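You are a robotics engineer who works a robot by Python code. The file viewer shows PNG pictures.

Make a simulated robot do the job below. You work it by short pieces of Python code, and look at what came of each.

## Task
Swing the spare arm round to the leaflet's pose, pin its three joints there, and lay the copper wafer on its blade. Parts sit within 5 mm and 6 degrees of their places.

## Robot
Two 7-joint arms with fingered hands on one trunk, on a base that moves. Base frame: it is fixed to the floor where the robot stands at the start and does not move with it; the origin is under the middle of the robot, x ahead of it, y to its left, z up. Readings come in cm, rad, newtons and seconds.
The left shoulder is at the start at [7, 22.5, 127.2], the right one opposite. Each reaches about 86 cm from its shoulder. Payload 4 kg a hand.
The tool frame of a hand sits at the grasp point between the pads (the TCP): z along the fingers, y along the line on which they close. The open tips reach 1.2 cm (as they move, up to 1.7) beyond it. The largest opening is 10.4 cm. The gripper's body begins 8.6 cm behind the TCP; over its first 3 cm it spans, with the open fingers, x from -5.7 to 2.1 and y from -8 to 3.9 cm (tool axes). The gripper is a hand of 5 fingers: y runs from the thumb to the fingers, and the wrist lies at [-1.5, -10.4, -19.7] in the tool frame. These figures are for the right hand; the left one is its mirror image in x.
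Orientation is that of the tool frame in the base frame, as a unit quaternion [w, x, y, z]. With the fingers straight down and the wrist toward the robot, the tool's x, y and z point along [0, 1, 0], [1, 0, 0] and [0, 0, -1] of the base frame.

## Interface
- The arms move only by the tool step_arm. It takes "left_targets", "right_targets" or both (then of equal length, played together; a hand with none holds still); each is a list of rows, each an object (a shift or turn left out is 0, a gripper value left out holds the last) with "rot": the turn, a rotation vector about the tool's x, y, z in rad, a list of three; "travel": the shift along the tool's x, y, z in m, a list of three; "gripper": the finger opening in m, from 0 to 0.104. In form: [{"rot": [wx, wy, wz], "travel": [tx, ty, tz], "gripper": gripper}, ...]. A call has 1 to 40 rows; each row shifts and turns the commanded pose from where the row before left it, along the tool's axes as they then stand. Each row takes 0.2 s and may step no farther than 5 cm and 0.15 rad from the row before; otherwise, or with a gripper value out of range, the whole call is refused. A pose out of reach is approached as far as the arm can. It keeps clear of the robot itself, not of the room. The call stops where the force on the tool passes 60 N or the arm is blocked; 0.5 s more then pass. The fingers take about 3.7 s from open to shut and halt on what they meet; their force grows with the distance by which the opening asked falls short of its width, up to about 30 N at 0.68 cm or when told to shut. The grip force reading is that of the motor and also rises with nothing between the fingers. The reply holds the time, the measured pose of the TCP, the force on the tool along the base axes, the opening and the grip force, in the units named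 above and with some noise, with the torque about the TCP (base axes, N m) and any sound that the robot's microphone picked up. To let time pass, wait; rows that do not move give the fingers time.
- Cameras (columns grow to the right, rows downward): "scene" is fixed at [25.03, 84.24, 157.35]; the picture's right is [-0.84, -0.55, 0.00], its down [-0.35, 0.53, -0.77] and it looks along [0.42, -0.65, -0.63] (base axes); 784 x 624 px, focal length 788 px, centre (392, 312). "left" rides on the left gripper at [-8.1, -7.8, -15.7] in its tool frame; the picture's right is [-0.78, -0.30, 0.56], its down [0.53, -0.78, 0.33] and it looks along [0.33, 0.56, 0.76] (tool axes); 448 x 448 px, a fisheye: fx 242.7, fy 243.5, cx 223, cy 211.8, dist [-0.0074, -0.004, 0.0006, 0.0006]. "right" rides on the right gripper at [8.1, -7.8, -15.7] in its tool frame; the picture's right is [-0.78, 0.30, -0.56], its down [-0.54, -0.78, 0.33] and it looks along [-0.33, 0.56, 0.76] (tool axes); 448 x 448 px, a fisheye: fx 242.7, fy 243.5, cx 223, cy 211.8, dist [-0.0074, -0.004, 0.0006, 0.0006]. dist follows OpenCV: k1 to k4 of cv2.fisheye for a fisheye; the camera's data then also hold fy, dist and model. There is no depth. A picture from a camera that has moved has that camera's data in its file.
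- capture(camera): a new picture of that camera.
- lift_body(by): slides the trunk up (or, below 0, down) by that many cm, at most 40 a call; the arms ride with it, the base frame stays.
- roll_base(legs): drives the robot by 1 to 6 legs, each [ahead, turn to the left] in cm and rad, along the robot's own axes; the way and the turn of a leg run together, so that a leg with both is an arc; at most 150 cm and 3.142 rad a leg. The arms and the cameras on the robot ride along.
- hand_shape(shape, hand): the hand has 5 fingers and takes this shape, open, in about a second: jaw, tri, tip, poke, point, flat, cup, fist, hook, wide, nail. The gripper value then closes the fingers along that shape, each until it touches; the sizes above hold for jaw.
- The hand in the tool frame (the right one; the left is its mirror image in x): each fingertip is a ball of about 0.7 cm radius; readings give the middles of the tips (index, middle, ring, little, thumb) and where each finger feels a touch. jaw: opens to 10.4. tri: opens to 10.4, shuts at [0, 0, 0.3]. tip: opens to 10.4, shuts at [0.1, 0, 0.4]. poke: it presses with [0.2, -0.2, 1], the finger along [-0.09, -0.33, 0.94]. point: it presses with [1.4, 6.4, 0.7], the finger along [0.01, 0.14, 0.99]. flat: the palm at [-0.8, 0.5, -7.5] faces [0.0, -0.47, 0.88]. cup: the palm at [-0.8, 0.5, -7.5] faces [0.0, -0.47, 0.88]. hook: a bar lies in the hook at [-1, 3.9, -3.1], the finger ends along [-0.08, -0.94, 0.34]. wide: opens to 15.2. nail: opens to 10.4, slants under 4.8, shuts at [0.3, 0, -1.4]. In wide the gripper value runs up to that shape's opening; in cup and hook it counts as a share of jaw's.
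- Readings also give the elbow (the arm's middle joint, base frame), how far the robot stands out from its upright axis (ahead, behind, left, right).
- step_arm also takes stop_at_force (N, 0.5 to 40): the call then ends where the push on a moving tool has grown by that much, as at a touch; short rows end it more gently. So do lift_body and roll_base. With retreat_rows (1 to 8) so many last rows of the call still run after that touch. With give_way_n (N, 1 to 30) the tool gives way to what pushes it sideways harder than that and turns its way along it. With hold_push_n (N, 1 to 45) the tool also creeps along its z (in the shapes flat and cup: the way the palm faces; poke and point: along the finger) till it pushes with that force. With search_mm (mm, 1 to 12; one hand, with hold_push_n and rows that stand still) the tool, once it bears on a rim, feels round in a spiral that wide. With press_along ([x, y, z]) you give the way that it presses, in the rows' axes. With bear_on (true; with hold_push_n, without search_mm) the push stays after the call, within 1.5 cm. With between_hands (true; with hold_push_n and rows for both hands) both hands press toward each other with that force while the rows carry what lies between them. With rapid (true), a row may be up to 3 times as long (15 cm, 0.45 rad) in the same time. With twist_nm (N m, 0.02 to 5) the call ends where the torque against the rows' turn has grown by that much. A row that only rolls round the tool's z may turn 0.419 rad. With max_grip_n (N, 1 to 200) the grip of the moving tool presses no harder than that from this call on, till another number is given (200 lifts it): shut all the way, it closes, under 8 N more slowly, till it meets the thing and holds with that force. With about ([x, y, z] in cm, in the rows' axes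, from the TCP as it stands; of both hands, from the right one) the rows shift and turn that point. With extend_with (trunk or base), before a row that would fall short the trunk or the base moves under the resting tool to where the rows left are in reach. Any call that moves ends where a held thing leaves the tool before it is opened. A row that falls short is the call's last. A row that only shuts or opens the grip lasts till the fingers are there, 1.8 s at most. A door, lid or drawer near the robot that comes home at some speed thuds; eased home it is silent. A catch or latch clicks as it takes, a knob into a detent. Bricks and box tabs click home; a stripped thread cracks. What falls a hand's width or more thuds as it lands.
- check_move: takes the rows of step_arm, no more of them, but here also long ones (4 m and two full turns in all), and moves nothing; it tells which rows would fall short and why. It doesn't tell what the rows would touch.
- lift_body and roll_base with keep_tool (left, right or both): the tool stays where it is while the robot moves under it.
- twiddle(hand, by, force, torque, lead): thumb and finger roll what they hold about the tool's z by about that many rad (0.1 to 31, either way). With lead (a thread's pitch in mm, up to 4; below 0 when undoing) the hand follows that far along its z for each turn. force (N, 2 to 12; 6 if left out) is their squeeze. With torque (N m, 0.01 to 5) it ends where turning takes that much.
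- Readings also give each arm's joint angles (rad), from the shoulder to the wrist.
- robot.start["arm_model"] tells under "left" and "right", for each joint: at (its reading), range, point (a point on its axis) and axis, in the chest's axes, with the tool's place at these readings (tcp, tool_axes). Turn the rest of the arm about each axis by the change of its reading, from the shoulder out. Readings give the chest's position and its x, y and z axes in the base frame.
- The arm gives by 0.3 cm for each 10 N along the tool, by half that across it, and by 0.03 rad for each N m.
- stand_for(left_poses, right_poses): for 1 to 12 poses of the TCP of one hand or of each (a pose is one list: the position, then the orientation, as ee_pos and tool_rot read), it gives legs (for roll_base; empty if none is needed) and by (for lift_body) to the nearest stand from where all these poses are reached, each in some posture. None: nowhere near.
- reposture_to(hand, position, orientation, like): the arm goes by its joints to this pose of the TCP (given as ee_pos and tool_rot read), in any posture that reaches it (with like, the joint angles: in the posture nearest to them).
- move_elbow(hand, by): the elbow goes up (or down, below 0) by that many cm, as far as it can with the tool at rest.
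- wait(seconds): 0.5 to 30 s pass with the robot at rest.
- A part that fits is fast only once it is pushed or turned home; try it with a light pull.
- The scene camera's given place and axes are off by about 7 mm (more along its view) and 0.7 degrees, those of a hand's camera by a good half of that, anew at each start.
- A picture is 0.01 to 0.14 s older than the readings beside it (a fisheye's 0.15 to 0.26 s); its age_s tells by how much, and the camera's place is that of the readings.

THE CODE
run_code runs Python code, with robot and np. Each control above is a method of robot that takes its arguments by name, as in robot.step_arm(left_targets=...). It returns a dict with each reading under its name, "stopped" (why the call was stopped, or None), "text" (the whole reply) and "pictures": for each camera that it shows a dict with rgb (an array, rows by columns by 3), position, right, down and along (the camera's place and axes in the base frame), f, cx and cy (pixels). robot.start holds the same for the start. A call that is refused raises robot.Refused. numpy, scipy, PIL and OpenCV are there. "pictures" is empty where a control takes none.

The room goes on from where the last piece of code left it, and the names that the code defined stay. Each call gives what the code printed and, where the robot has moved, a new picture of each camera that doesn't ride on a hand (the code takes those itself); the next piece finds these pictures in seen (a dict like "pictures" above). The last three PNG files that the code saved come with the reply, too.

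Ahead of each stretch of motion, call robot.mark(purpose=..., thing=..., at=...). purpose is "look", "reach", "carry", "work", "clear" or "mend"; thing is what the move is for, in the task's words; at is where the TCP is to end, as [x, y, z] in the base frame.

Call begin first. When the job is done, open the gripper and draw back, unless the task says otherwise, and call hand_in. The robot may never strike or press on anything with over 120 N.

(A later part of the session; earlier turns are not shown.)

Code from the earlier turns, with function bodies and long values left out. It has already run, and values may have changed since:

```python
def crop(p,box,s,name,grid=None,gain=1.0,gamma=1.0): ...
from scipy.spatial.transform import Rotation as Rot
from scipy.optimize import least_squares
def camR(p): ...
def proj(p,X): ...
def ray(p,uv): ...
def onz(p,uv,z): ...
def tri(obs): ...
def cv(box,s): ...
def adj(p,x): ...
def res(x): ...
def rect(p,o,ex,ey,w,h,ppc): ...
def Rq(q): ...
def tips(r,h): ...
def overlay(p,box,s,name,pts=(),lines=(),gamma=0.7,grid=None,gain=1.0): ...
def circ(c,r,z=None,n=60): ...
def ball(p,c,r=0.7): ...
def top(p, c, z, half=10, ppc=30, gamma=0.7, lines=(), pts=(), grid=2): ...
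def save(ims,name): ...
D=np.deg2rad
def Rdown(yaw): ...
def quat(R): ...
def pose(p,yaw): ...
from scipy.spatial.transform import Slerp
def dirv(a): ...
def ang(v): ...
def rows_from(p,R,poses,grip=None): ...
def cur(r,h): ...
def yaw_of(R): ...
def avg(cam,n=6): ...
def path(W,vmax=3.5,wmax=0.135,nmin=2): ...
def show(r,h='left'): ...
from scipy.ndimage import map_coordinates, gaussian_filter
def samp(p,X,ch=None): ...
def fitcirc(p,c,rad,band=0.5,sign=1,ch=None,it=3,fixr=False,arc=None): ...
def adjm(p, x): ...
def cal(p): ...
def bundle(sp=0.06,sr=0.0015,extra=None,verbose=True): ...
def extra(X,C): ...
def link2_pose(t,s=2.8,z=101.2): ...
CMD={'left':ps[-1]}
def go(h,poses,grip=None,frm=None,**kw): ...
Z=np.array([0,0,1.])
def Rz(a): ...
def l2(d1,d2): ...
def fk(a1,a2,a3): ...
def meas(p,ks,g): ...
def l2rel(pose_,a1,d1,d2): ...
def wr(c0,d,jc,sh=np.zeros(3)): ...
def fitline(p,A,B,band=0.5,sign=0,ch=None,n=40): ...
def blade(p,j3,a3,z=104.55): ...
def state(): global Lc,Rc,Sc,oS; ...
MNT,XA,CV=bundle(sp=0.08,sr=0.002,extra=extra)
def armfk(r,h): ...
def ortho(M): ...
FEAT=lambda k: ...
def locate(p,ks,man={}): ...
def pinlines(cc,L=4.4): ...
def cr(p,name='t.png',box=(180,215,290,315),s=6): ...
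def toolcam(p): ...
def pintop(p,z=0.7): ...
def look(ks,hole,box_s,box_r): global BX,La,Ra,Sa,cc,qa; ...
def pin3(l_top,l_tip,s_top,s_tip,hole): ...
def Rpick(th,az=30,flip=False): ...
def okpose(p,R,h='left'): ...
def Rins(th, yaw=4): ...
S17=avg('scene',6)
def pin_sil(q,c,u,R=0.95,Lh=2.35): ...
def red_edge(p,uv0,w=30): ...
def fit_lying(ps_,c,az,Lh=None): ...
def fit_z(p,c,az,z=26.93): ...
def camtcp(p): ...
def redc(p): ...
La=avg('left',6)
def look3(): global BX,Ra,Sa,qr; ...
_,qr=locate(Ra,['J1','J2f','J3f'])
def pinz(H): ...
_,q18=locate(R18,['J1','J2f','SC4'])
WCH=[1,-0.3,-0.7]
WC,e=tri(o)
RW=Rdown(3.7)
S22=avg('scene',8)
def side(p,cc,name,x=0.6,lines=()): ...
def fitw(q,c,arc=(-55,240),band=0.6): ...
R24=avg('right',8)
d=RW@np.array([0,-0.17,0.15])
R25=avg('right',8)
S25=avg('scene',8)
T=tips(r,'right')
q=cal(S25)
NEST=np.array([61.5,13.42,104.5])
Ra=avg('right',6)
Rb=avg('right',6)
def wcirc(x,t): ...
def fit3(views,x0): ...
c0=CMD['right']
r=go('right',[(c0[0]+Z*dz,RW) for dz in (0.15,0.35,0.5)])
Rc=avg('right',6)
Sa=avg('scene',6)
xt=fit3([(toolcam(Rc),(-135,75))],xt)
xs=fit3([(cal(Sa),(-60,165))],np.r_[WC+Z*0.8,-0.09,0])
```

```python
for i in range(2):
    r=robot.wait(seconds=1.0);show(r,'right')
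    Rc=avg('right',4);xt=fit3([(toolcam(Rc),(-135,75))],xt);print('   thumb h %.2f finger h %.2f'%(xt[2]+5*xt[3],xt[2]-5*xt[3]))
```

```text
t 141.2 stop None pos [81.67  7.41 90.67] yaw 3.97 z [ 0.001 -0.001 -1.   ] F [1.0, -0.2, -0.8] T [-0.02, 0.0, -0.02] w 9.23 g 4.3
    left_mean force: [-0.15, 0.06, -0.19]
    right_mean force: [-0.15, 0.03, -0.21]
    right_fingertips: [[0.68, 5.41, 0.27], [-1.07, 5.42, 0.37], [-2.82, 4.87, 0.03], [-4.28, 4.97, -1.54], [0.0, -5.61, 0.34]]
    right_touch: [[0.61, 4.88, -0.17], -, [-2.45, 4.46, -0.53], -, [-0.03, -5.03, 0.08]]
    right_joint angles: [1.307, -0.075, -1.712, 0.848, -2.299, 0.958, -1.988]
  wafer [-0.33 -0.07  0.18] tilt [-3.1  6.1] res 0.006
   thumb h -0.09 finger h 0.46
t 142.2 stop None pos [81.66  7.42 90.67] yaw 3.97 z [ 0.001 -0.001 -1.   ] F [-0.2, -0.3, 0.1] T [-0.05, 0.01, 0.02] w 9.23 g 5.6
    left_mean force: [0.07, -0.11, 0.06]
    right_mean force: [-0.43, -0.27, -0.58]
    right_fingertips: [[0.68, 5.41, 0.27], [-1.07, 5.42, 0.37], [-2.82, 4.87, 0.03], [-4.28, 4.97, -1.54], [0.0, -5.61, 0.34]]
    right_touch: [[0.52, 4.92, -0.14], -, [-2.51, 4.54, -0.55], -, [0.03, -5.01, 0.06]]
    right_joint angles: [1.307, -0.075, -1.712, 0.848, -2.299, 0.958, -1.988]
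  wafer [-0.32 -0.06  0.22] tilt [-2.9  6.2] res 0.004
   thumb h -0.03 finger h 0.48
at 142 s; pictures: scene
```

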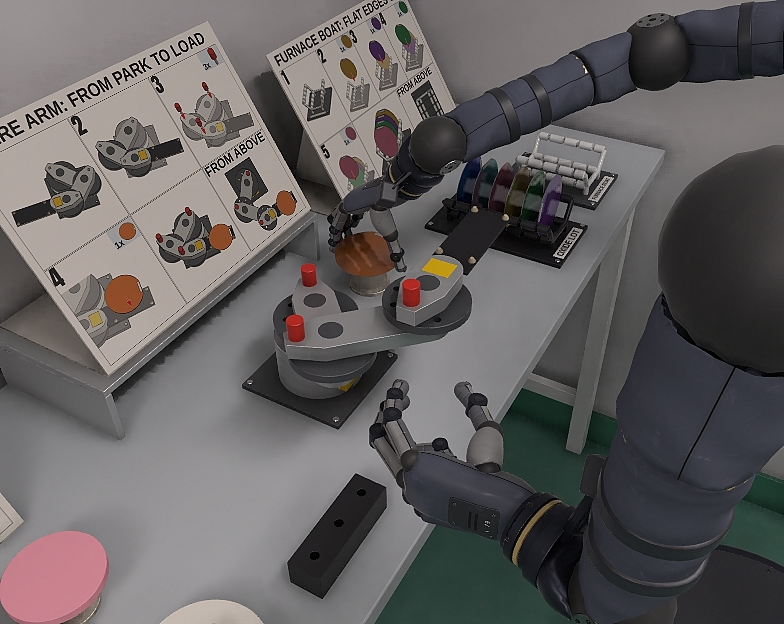

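```python
c0=cur(r,'right');CMD['right']=c0
WT=np.array([-0.17,0.08,0.1])
Re=Rz(1.0)@Rot.from_rotvec(D(np.array([5.0,2.8,0]))).as_matrix()@c0[1]
pe=NEST+Z*2.0-Re@WT
sl=Slerp([0,1],Rot.from_matrix([c0[1],Re]))
W=[c0,(np.array([80.5,7.8,99.]),sl(0.3).as_matrix()),(np.array([74.5,9.8,107.3]),sl(0.7).as_matrix()),(np.array([66,12.3,108.]),Re),(pe,Re)]
pp=path(W,vmax=2.2);print(np.array([p_ for p_,_ in pp]).round(1).tolist())
t=robot.check_move(right_targets=rows_from(*c0,pp))['text'];print(t[:60]);assert t.startswith('every')
r=go('right',pp)
def lookw():
    global Rc,Sa,La,xt,xs
    Rc=avg('right',6);Sa=avg('scene',6);La=avg('left',4)
    xt=fit3([(toolcam(Rc),(-135,75))],xt);print('   thumb h %.2f finger h %.2f'%(xt[2]+5*xt[3],xt[2]-5*xt[3]))
    crop(Rc,(0,100,340,400),3.5,'a.png',gamma=0.6)
    overlay(cal(Sa),(400,160,550,300),7,'b.png',[],[circ(NEST,5)],gamma=0.6)
    crop(La,(190,270,330,410),7,'t.png',gamma=0.6)
lookw()
```

```text
[[81.6, 7.4, 91.4], [81.6, 7.5, 93.0], [81.3, 7.5, 95.2], [80.9, 7.7, 97.3], [80.4, 7.8, 99.5], [79.6, 8.1, 101.5], [78.6, 8.4, 103.4], [77.4, 8.9, 105.2], [75.9, 9.4, 106.7], [73.9, 10.0, 107.4], [71.9, 10.6, 107.7], [69.8, 11.2, 107.9], [67.7, 11.8, 108.0], [65.6, 12.4, 108.0], [63.5, 13.0, 107.5], [62.1, 13.4, 106.9], [61.4, 13.6, 106.6]]
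every row is in reach
right fingertips at the last pose, as 
t 146.0 stop None pos [ 61.31  13.52 106.37] yaw 5.21 z [-0.048  0.084 -0.995] F [-0.7, 0.0, 0.3] T [-0.03, -0.03, 0.0] w 9.23 g 5.0
    right_fingertips: [[0.68, 5.41, 0.27], [-1.07, 5.42, 0.37], [-2.82, 4.87, 0.03], [-4.28, 4.97, -1.54], [0.0, -5.61, 0.34]]
    right_touch: [[0.42, 4.87, -0.23], -, [-2.51, 4.5, -0.53], -, [0.03, -5.01, 0.14]]
    right_joint angles: [1.536, 0.033, -1.573, 1.731, -2.215, 1.522, -1.489]
    right joints allow a turn about the tool's z of: [1.396, -1.047]
    err [-0.1  -0.05 -0.25] [-0.04 -0.08  0.14]
  wafer [-0.29 -0.02  0.38] tilt [-2.2  7.3] res 0.004
   thumb h 0.19 finger h 0.57
at 146 s; pictures: scene, a.png, b.png, t.png
```

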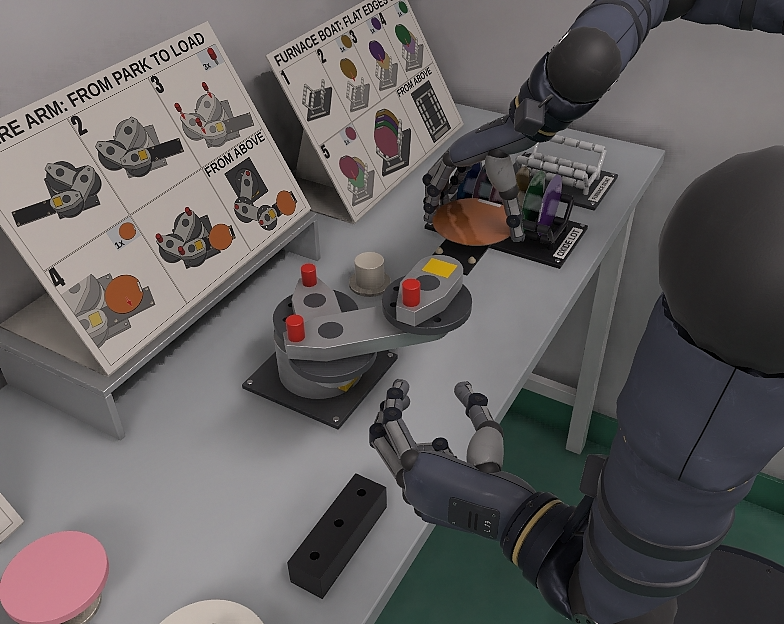

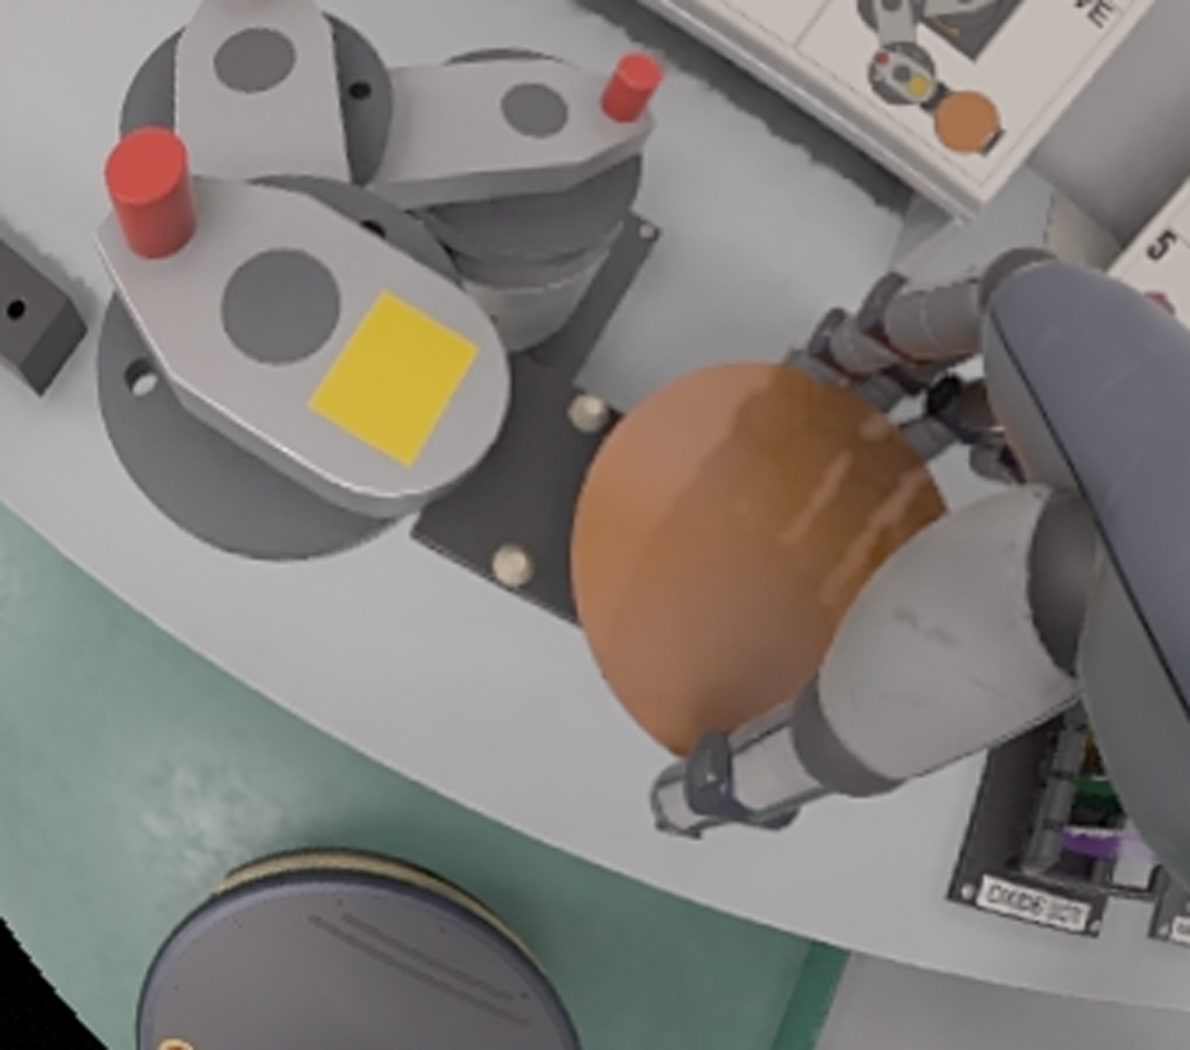

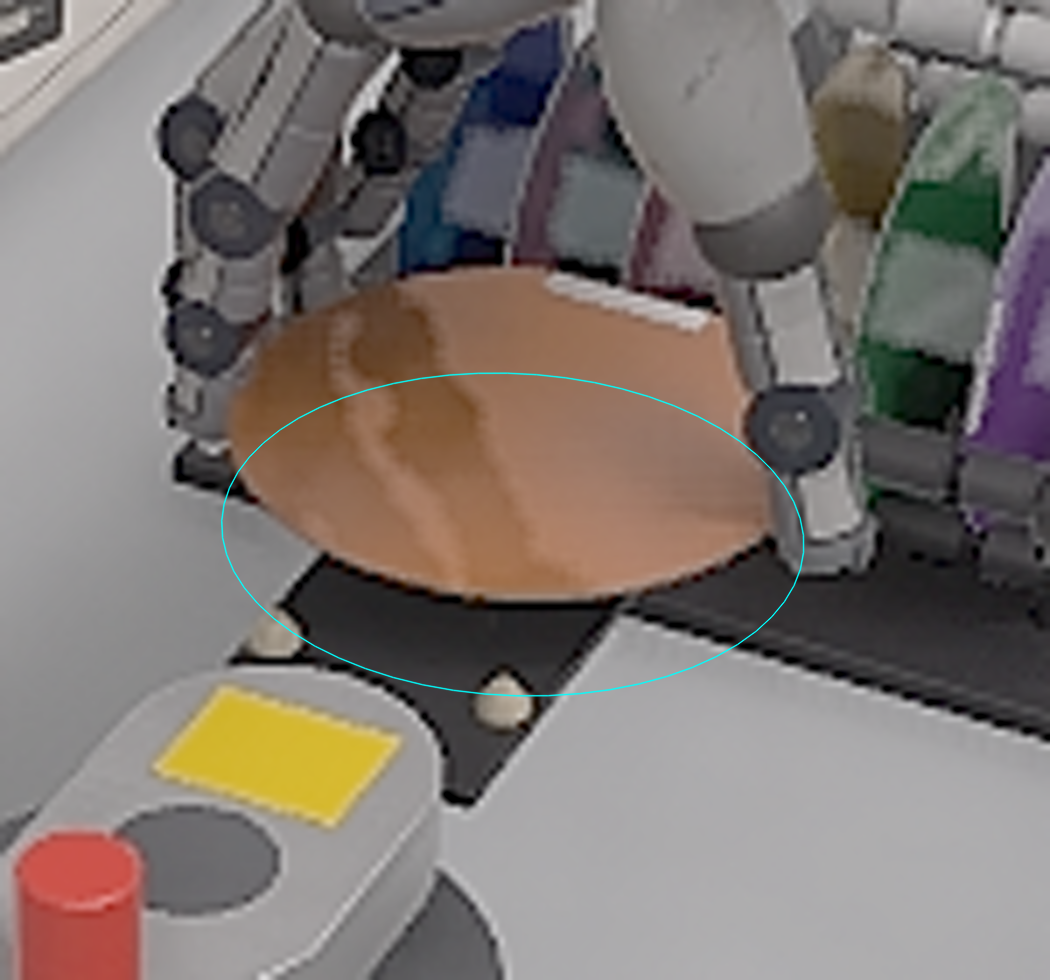

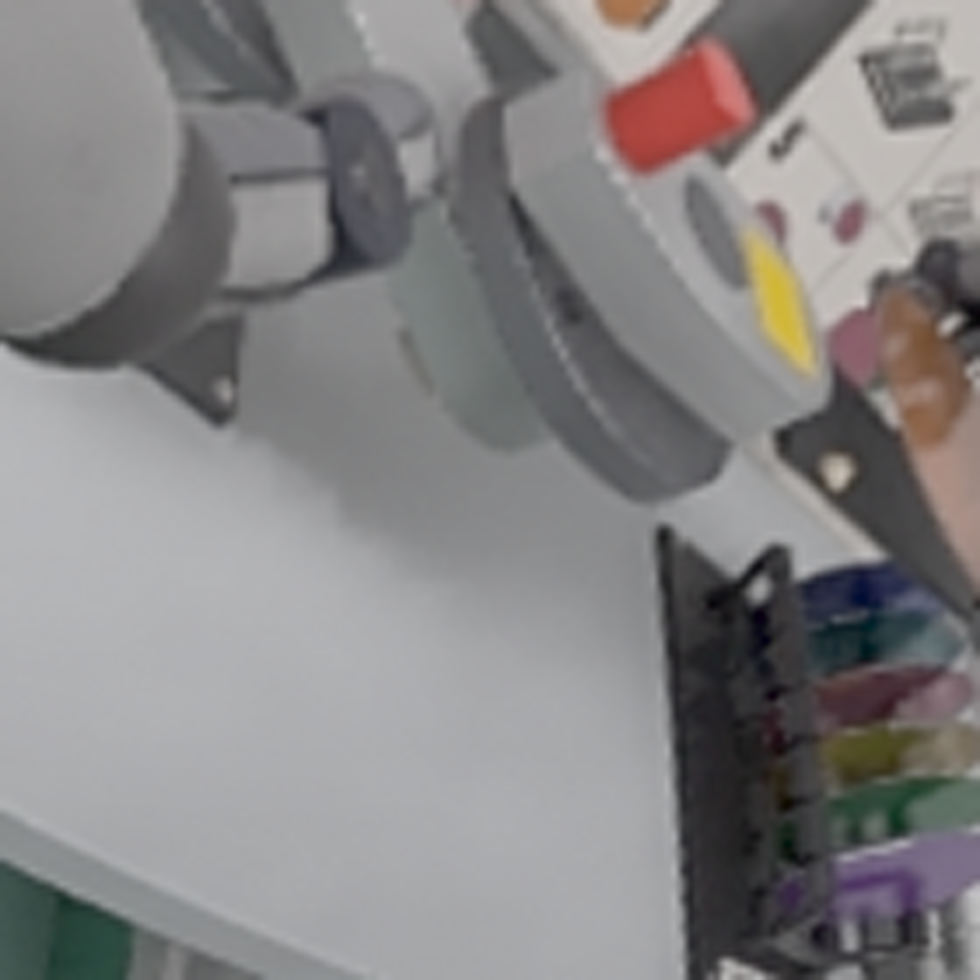

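```python
ccR,qw=locate(Rc,['J1','J2f','J3f','SC4'])
xs=fit3([(cal(Sa),(-55,165)),(qw,(-45,160))],np.r_[NEST+Z*2,0,0])
fit3([(cal(Sa),(-55,165))],xs);fit3([(qw,(-45,160))],xs)
def flat(q,xs):
    Rw_=Rot.from_rotvec([xs[3],xs[4],0]).as_matrix()
    l=fitline(q,xs[:3]+Rw_@(4.15*dirv(275)+1.3*dirv(5)),xs[:3]+Rw_@(4.15*dirv(275)-1.3*dirv(5)),0.45,0,[0,0,1])
    t=np.linspace(245,305,241);v=samp(q,xs[:3]+np.array([Rw_@dirv(a_)*4.42/np.cos(D(a_-275)) for a_ in t]),[0,0,1]);m=v>(v.max()+np.percentile(v,15))/2
    print('  flat edge %.1f, ends %.1f %.1f mid %.1f'%(l[2]+90,t[m].min(),t[m].max(),(t[m].min()+t[m].max())/2))
flat(cal(Sa),xs);flat(cal(S17),np.r_[WC,0,0])
# nest from the cones
for nm,q in (('qr',qr),('q18',q18)):
    cs=[fitcirc(q,[x_,y_,104.7],0.42,0.35,-1)[0] for x_,y_ in ((63.1,18.8),(58.95,18.4),(64.05,8.45),(59.9,8.05))]
    print(nm,np.round(cs,2).tolist(),np.mean(cs,0).round(2),round(ang(cs[2]+cs[3]-cs[0]-cs[1])%360,2))
print([fitcirc(qw,[x_,y_,104.5],0.45,0.35,-1) for x_,y_ in ((63.1,18.8),(58.95,18.4))])
blade(S22,XA['J3f'],275.3,104.45)
save([top(cal(Sa),xs[:3],xs[2],7,40,lines=[circ(xs[:3],5)]),top(qw,NEST+[0,3,0],104.45,7,40,lines=[circ(NEST,5)])],'t.png')
```

```text
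locate [ 0.342  0.099  0.081  0.    -0.    -0.   ] res [-0.1  0.   0.  -0.   0.  -0.1  0.1  0.1] tcp [ 61.63  13.5  106.44] yaw 5.10 [-0.047  0.085 -0.995]
  wafer [ 61.84  13.14 106.31] tilt [-0.1 -2.3] res 0.011
  wafer [ 61.42  13.41 106.62] tilt [-1.6 -0.1] res 0.01
  wafer [ 61.73  13.17 106.68] tilt [-2.  -0.7] res 0.004
  flat edge 277.7, ends 254.5 289.8 mid 272.1
  flat edge 272.8, ends 254.8 292.2 mid 273.5
qr [[63.08, 18.75, 104.7], [58.87, 18.43, 104.7], [63.95, 8.49, 104.7], [59.82, 8.17, 104.7]] [ 61.43  13.46 104.7 ] 275.08
q18 [[63.06, 18.71, 104.7], [58.88, 18.3, 104.7], [64.03, 8.42, 104.7], [59.84, 8.03, 104.7]] [ 61.45  13.37 104.7 ] 275.35
[(array([ 63.11830364,  18.74221295, 104.5       ]), np.float64(0.4335317767335811), np.float64(0.017462787739798508)), (array([ 58.88252772,  18.36435421, 104.5       ]), np.float64(0.39388965876855325), np.float64(0.018240592529903732))]
    scene edge [ 63.78  17.18 104.45] [ 64.51   9.72 104.45] 275.6 0.017
    scene edge [ 58.49  16.69 104.45] [ 59.11   9.22 104.45] 274.71 0.016
     mid [ 61.81   9.47 104.45] 275.19
at 146 s; pictures: t.png
```

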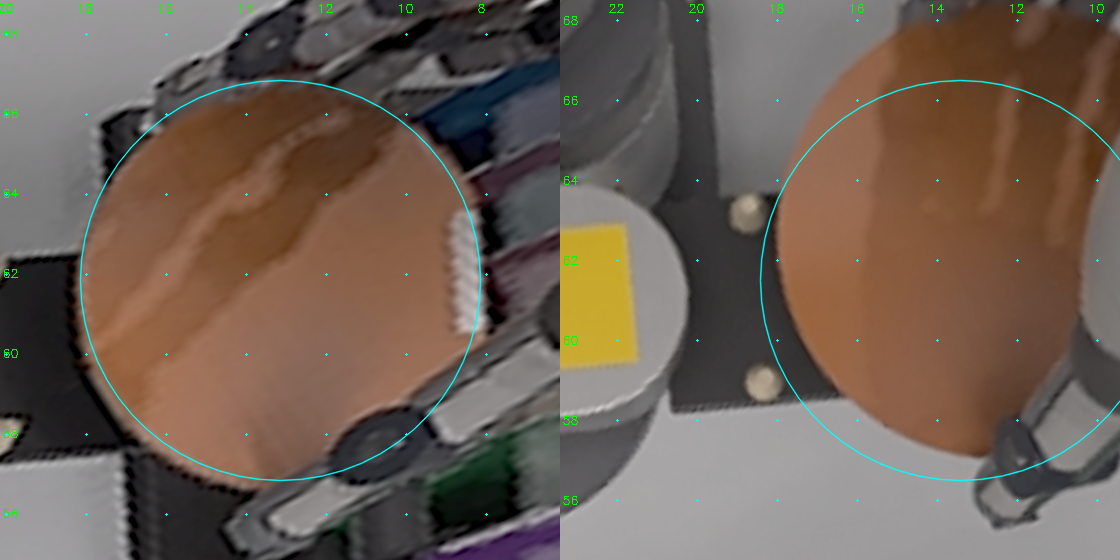

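```python
Rc=avg('right',8);Sa=avg('scene',8);La=avg('left',8)
ccR,qw=locate(Rc,['J1','J2f','J3f','SC4'])
x1=fit3([(qw,(-45,160))],np.r_[61.7,13.2,106.6,0,0]);x2=fit3([(cal(Sa),(-55,165))],x1);xs=fit3([(cal(Sa),(-55,165)),(qw,(-45,160))],x1)
flat(cal(Sa),xs)
tt=np.linspace(0,6.3,90)
overlay(cal(Sa),(415,180,535,280),10,'a.png',[np.array([63.08,18.74,104.45]),np.array([58.88,18.37,104.45])],[wcirc(x1,tt)[0]],gamma=0.6)
overlay(qw,(130,180,290,340),7,'b.png',[],[wcirc(x1,tt)[0]],gamma=0.6)
overlay(cal(La),(280,290,380,390),10,'t.png',[np.array([63.08,18.74,104.45]),np.array([58.88,18.37,104.45]),np.array([59.83,8.1,104.45])],[wcirc(x1,tt)[0]],gamma=0.6);
```

```text
locate [ 0.341  0.099  0.082 -0.    -0.    -0.   ] res [-0.1  0.   0.  -0.   0.  -0.1  0.1  0.1] tcp [ 61.63  13.5  106.44] yaw 5.10 [-0.047  0.085 -0.995]
  wafer [ 61.72  13.18 106.73] tilt [-2.2 -0.4] res 0.005
  wafer [ 61.33  13.56 106.73] tilt [-1.7  0.1] res 0.012
  wafer [ 61.84  13.14 106.3 ] tilt [-0.1 -2.4] res 0.011
  flat edge 277.7, ends 254.5 289.8 mid 272.1
at 146 s; pictures: a.png, b.png, t.png
```

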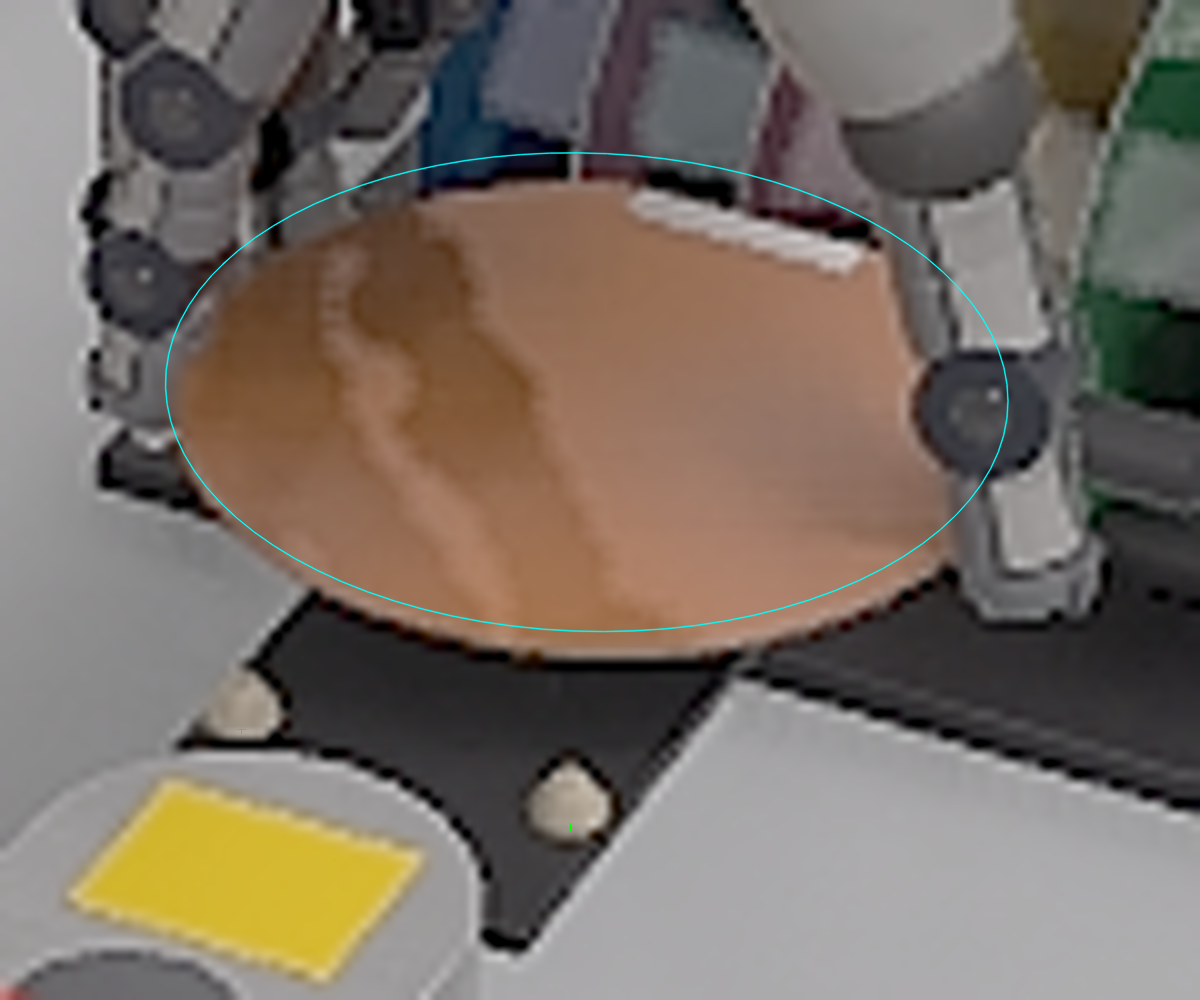

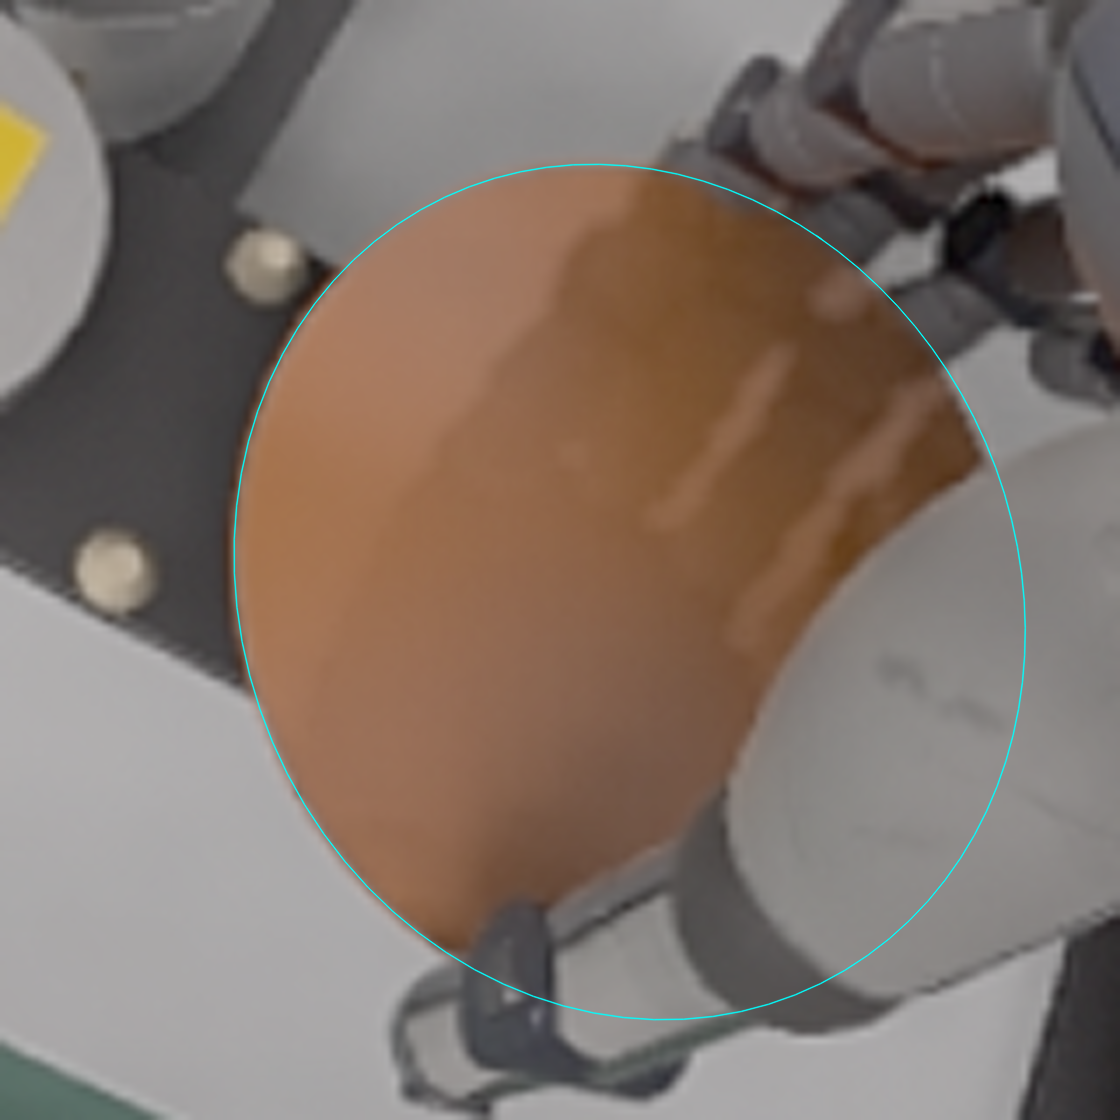

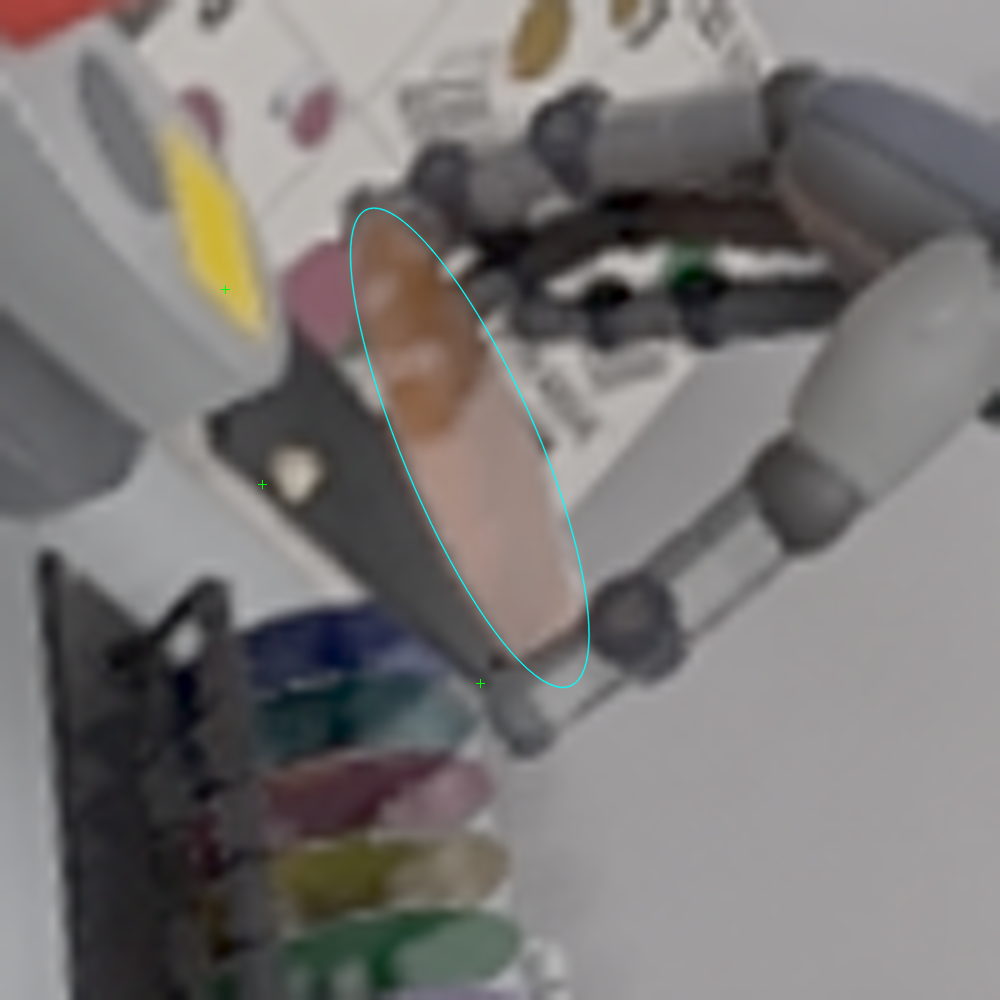

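```python
NEST=np.array([61.44,13.41,104.7])
c0=CMD['right'];d=np.array([-0.33,0.24,-0.75])
r=go('right',[(c0[0]+d*t,Rz(0.6*t)@c0[1]) for t in (0.35,0.75,1)],stop_at_force=2.5)
Rc=avg('right',8);Sa=avg('scene',8);La=avg('left',8)
ccR,qw=locate(Rc,['J1','J2f','J3f','SC4'])
xs=fit3([(cal(Sa),(-55,165)),(qw,(-45,160))],xs+np.r_[d,0,0]);x1=fit3([(qw,(-45,160))],xs);x2=fit3([(cal(Sa),(-55,165))],xs)
flat(cal(Sa),xs)
overlay(cal(Sa),(415,180,535,280),10,'a.png',[],[wcirc(xs,tt)[0]],gamma=0.6)
overlay(qw,(130,180,290,340),7,'b.png',[],[wcirc(xs,tt)[0],circ(NEST,5)],gamma=0.6)
overlay(cal(La),(280,290,380,390),10,'t.png',[],[wcirc(xs,tt)[0]],gamma=0.6);
```

```text
t 147.1 stop None pos [ 61.11  13.75 105.79] yaw 5.70 z [-0.048  0.084 -0.995] F [0.3, 1.1, -1.5] T [-0.02, -0.04, -0.02] w 9.26 g 5.4
    right_fingertips: [[0.59, 5.44, 0.39], [-1.07, 5.42, 0.37], [-2.64, 4.82, 0.11], [-4.28, 4.97, -1.54], [0.0, -5.61, 0.34]]
    right_touch: [[0.56, 4.92, -0.09], -, -, -, [-0.1, -4.99, 0.06]]
    right_joint angles: [1.525, 0.026, -1.585, 1.735, -2.227, 1.513, -1.482]
    right joints allow a turn about the tool's z of: [1.222, -1.047]
    err [ 0.03 -0.06 -0.08] [-0.03 -0.1   0.03]
   locate [ 0.114  0.136  0.056 -0.     0.    -0.   ] res [-0.2  0.1  0.  -0.  -0.  -0.1  0.2  0. ] tcp [ 61.06  13.8  105.71] yaw 5.69 [-0.049  0.084 -0.995]
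  wafer [ 61.27  13.46 105.6 ] tilt [-4.2 -1.1] res 0.011
  wafer [ 61.08  13.5  106.13] tilt [-5.   0.9] res 0.003
  wafer [ 61.09  13.58 105.74] tilt [-5.   0.2] res 0.009
  flat edge 276.7, ends 255.8 292.5 mid 274.1
at 147 s; pictures: scene, a.png, b.png, t.png
```

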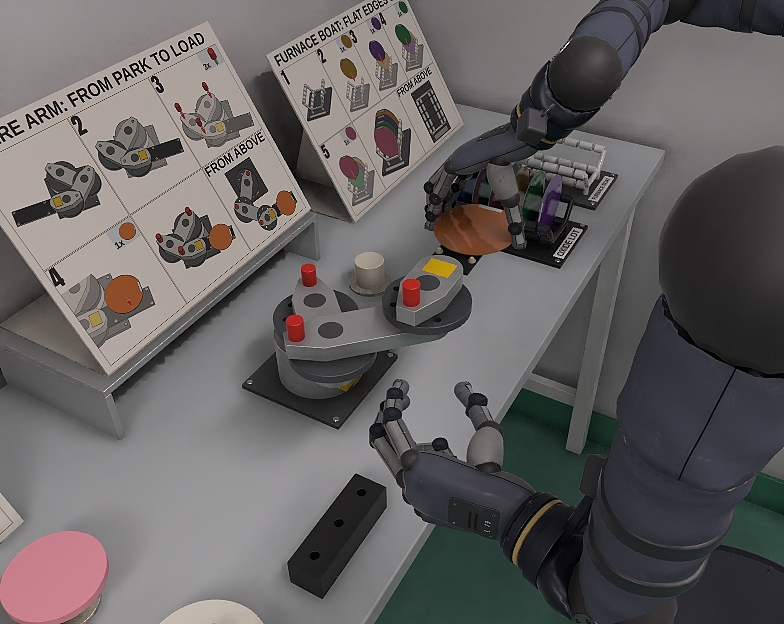

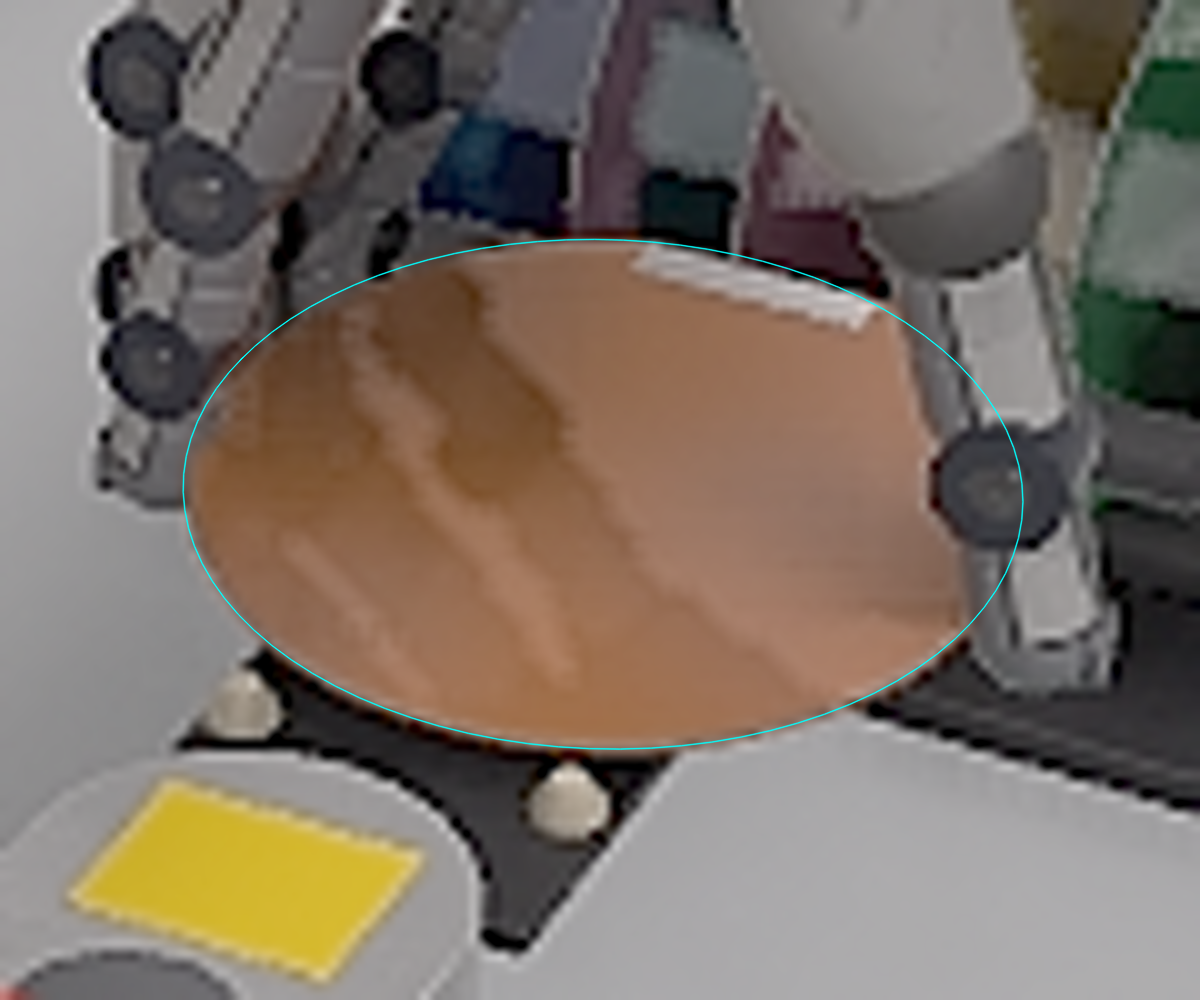

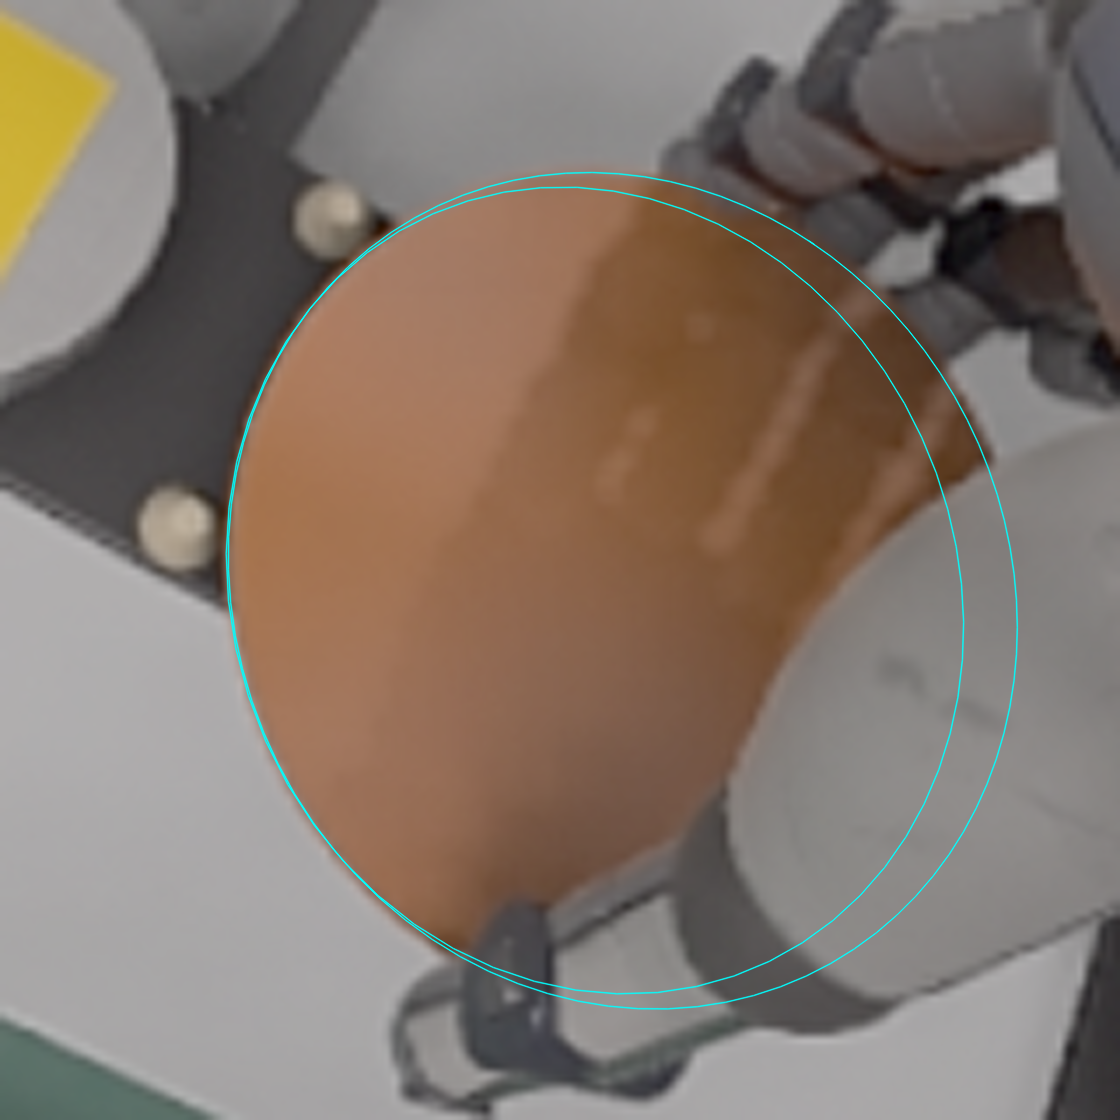

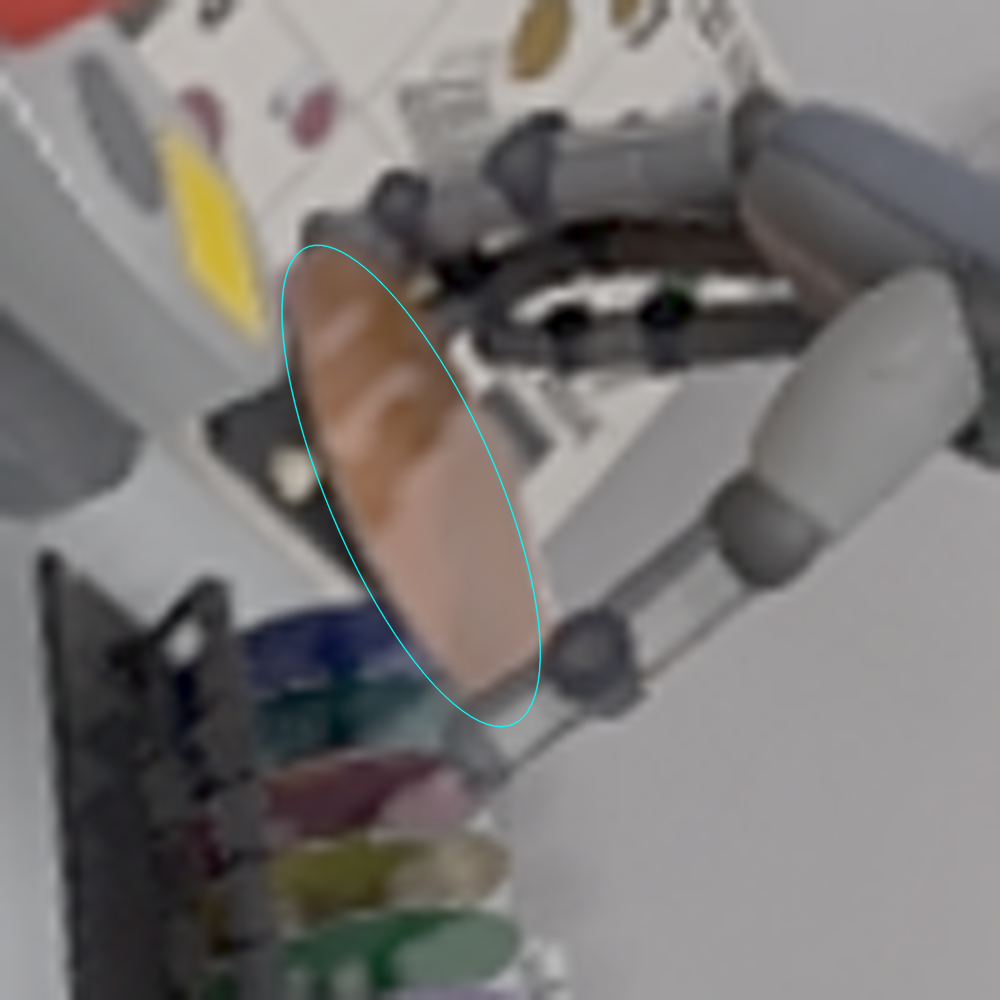

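```python
c0=CMD['right'];d=np.array([0.15,-0.05,0])
r=go('right',[(c0[0]+d*min(1,2.5*t)-Z*0.95*t,c0[1]) for t in (0.15,0.35,0.55,0.72,0.87,1)],stop_at_force=2)
Rc=avg('right',8);Sa=avg('scene',8);La=avg('left',8)
ccR,qw=locate(Rc,['J1','J2f','J3f','SC4'])
xs=fit3([(cal(Sa),(-55,165)),(qw,(-45,160))],np.r_[NEST,0,0]);x1=fit3([(qw,(-45,160))],xs);x2=fit3([(cal(Sa),(-55,165))],xs)
flat(cal(Sa),xs)
overlay(cal(Sa),(415,180,535,280),10,'a.png',[],[circ(NEST,5)],gamma=0.6)
overlay(qw,(130,180,290,340),7,'b.png',[],[circ(NEST,5)],gamma=0.6)
crop(La,(280,290,380,390),10,'t.png',gamma=0.6);
```

```text
t 148.6 stop None pos [ 61.12  13.64 104.72] yaw 5.70 z [-0.049  0.082 -0.995] F [0.9, 1.2, -0.8] T [0.07, -0.03, 0.03] w 9.26 g 4.8
    right_fingertips: [[0.59, 5.44, 0.39], [-1.07, 5.42, 0.37], [-2.83, 4.89, 0.1], [-4.28, 4.97, -1.54], [0.0, -5.61, 0.34]]
    right_touch: [[0.58, 4.85, -0.17], -, [-2.49, 4.47, -0.43], -, [0.02, -4.96, 0.15]]
    right_joint angles: [1.513, 0.03, -1.6, 1.73, -2.243, 1.499, -1.478]
    right joints allow a turn about the tool's z of: [1.396, -1.047]
    err [-0.11 -0.12 -0.2 ] [-0.11 -0.03  0.03]
   locate [ 0.076  0.023  0.153 -0.    -0.001 -0.001] res [-0.1  0.2  0.1 -0.1 -0.1 -0.   0.4 -0.2] tcp [ 61.22  13.73 104.88] yaw 5.70 [-0.049  0.084 -0.995]
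  wafer [ 61.37  13.38 104.75] tilt [-1.1 -0.3] res 0.01
  wafer [ 61.25  13.41 105.23] tilt [-3.4  0.7] res 0.005
  wafer [ 60.91  14.09 105.33] tilt [-1.4  0.8] res 0.007
  flat edge 276.1, ends 255.8 292.8 mid 274.2
at 149 s; pictures: scene, a.png, b.png, t.png
```

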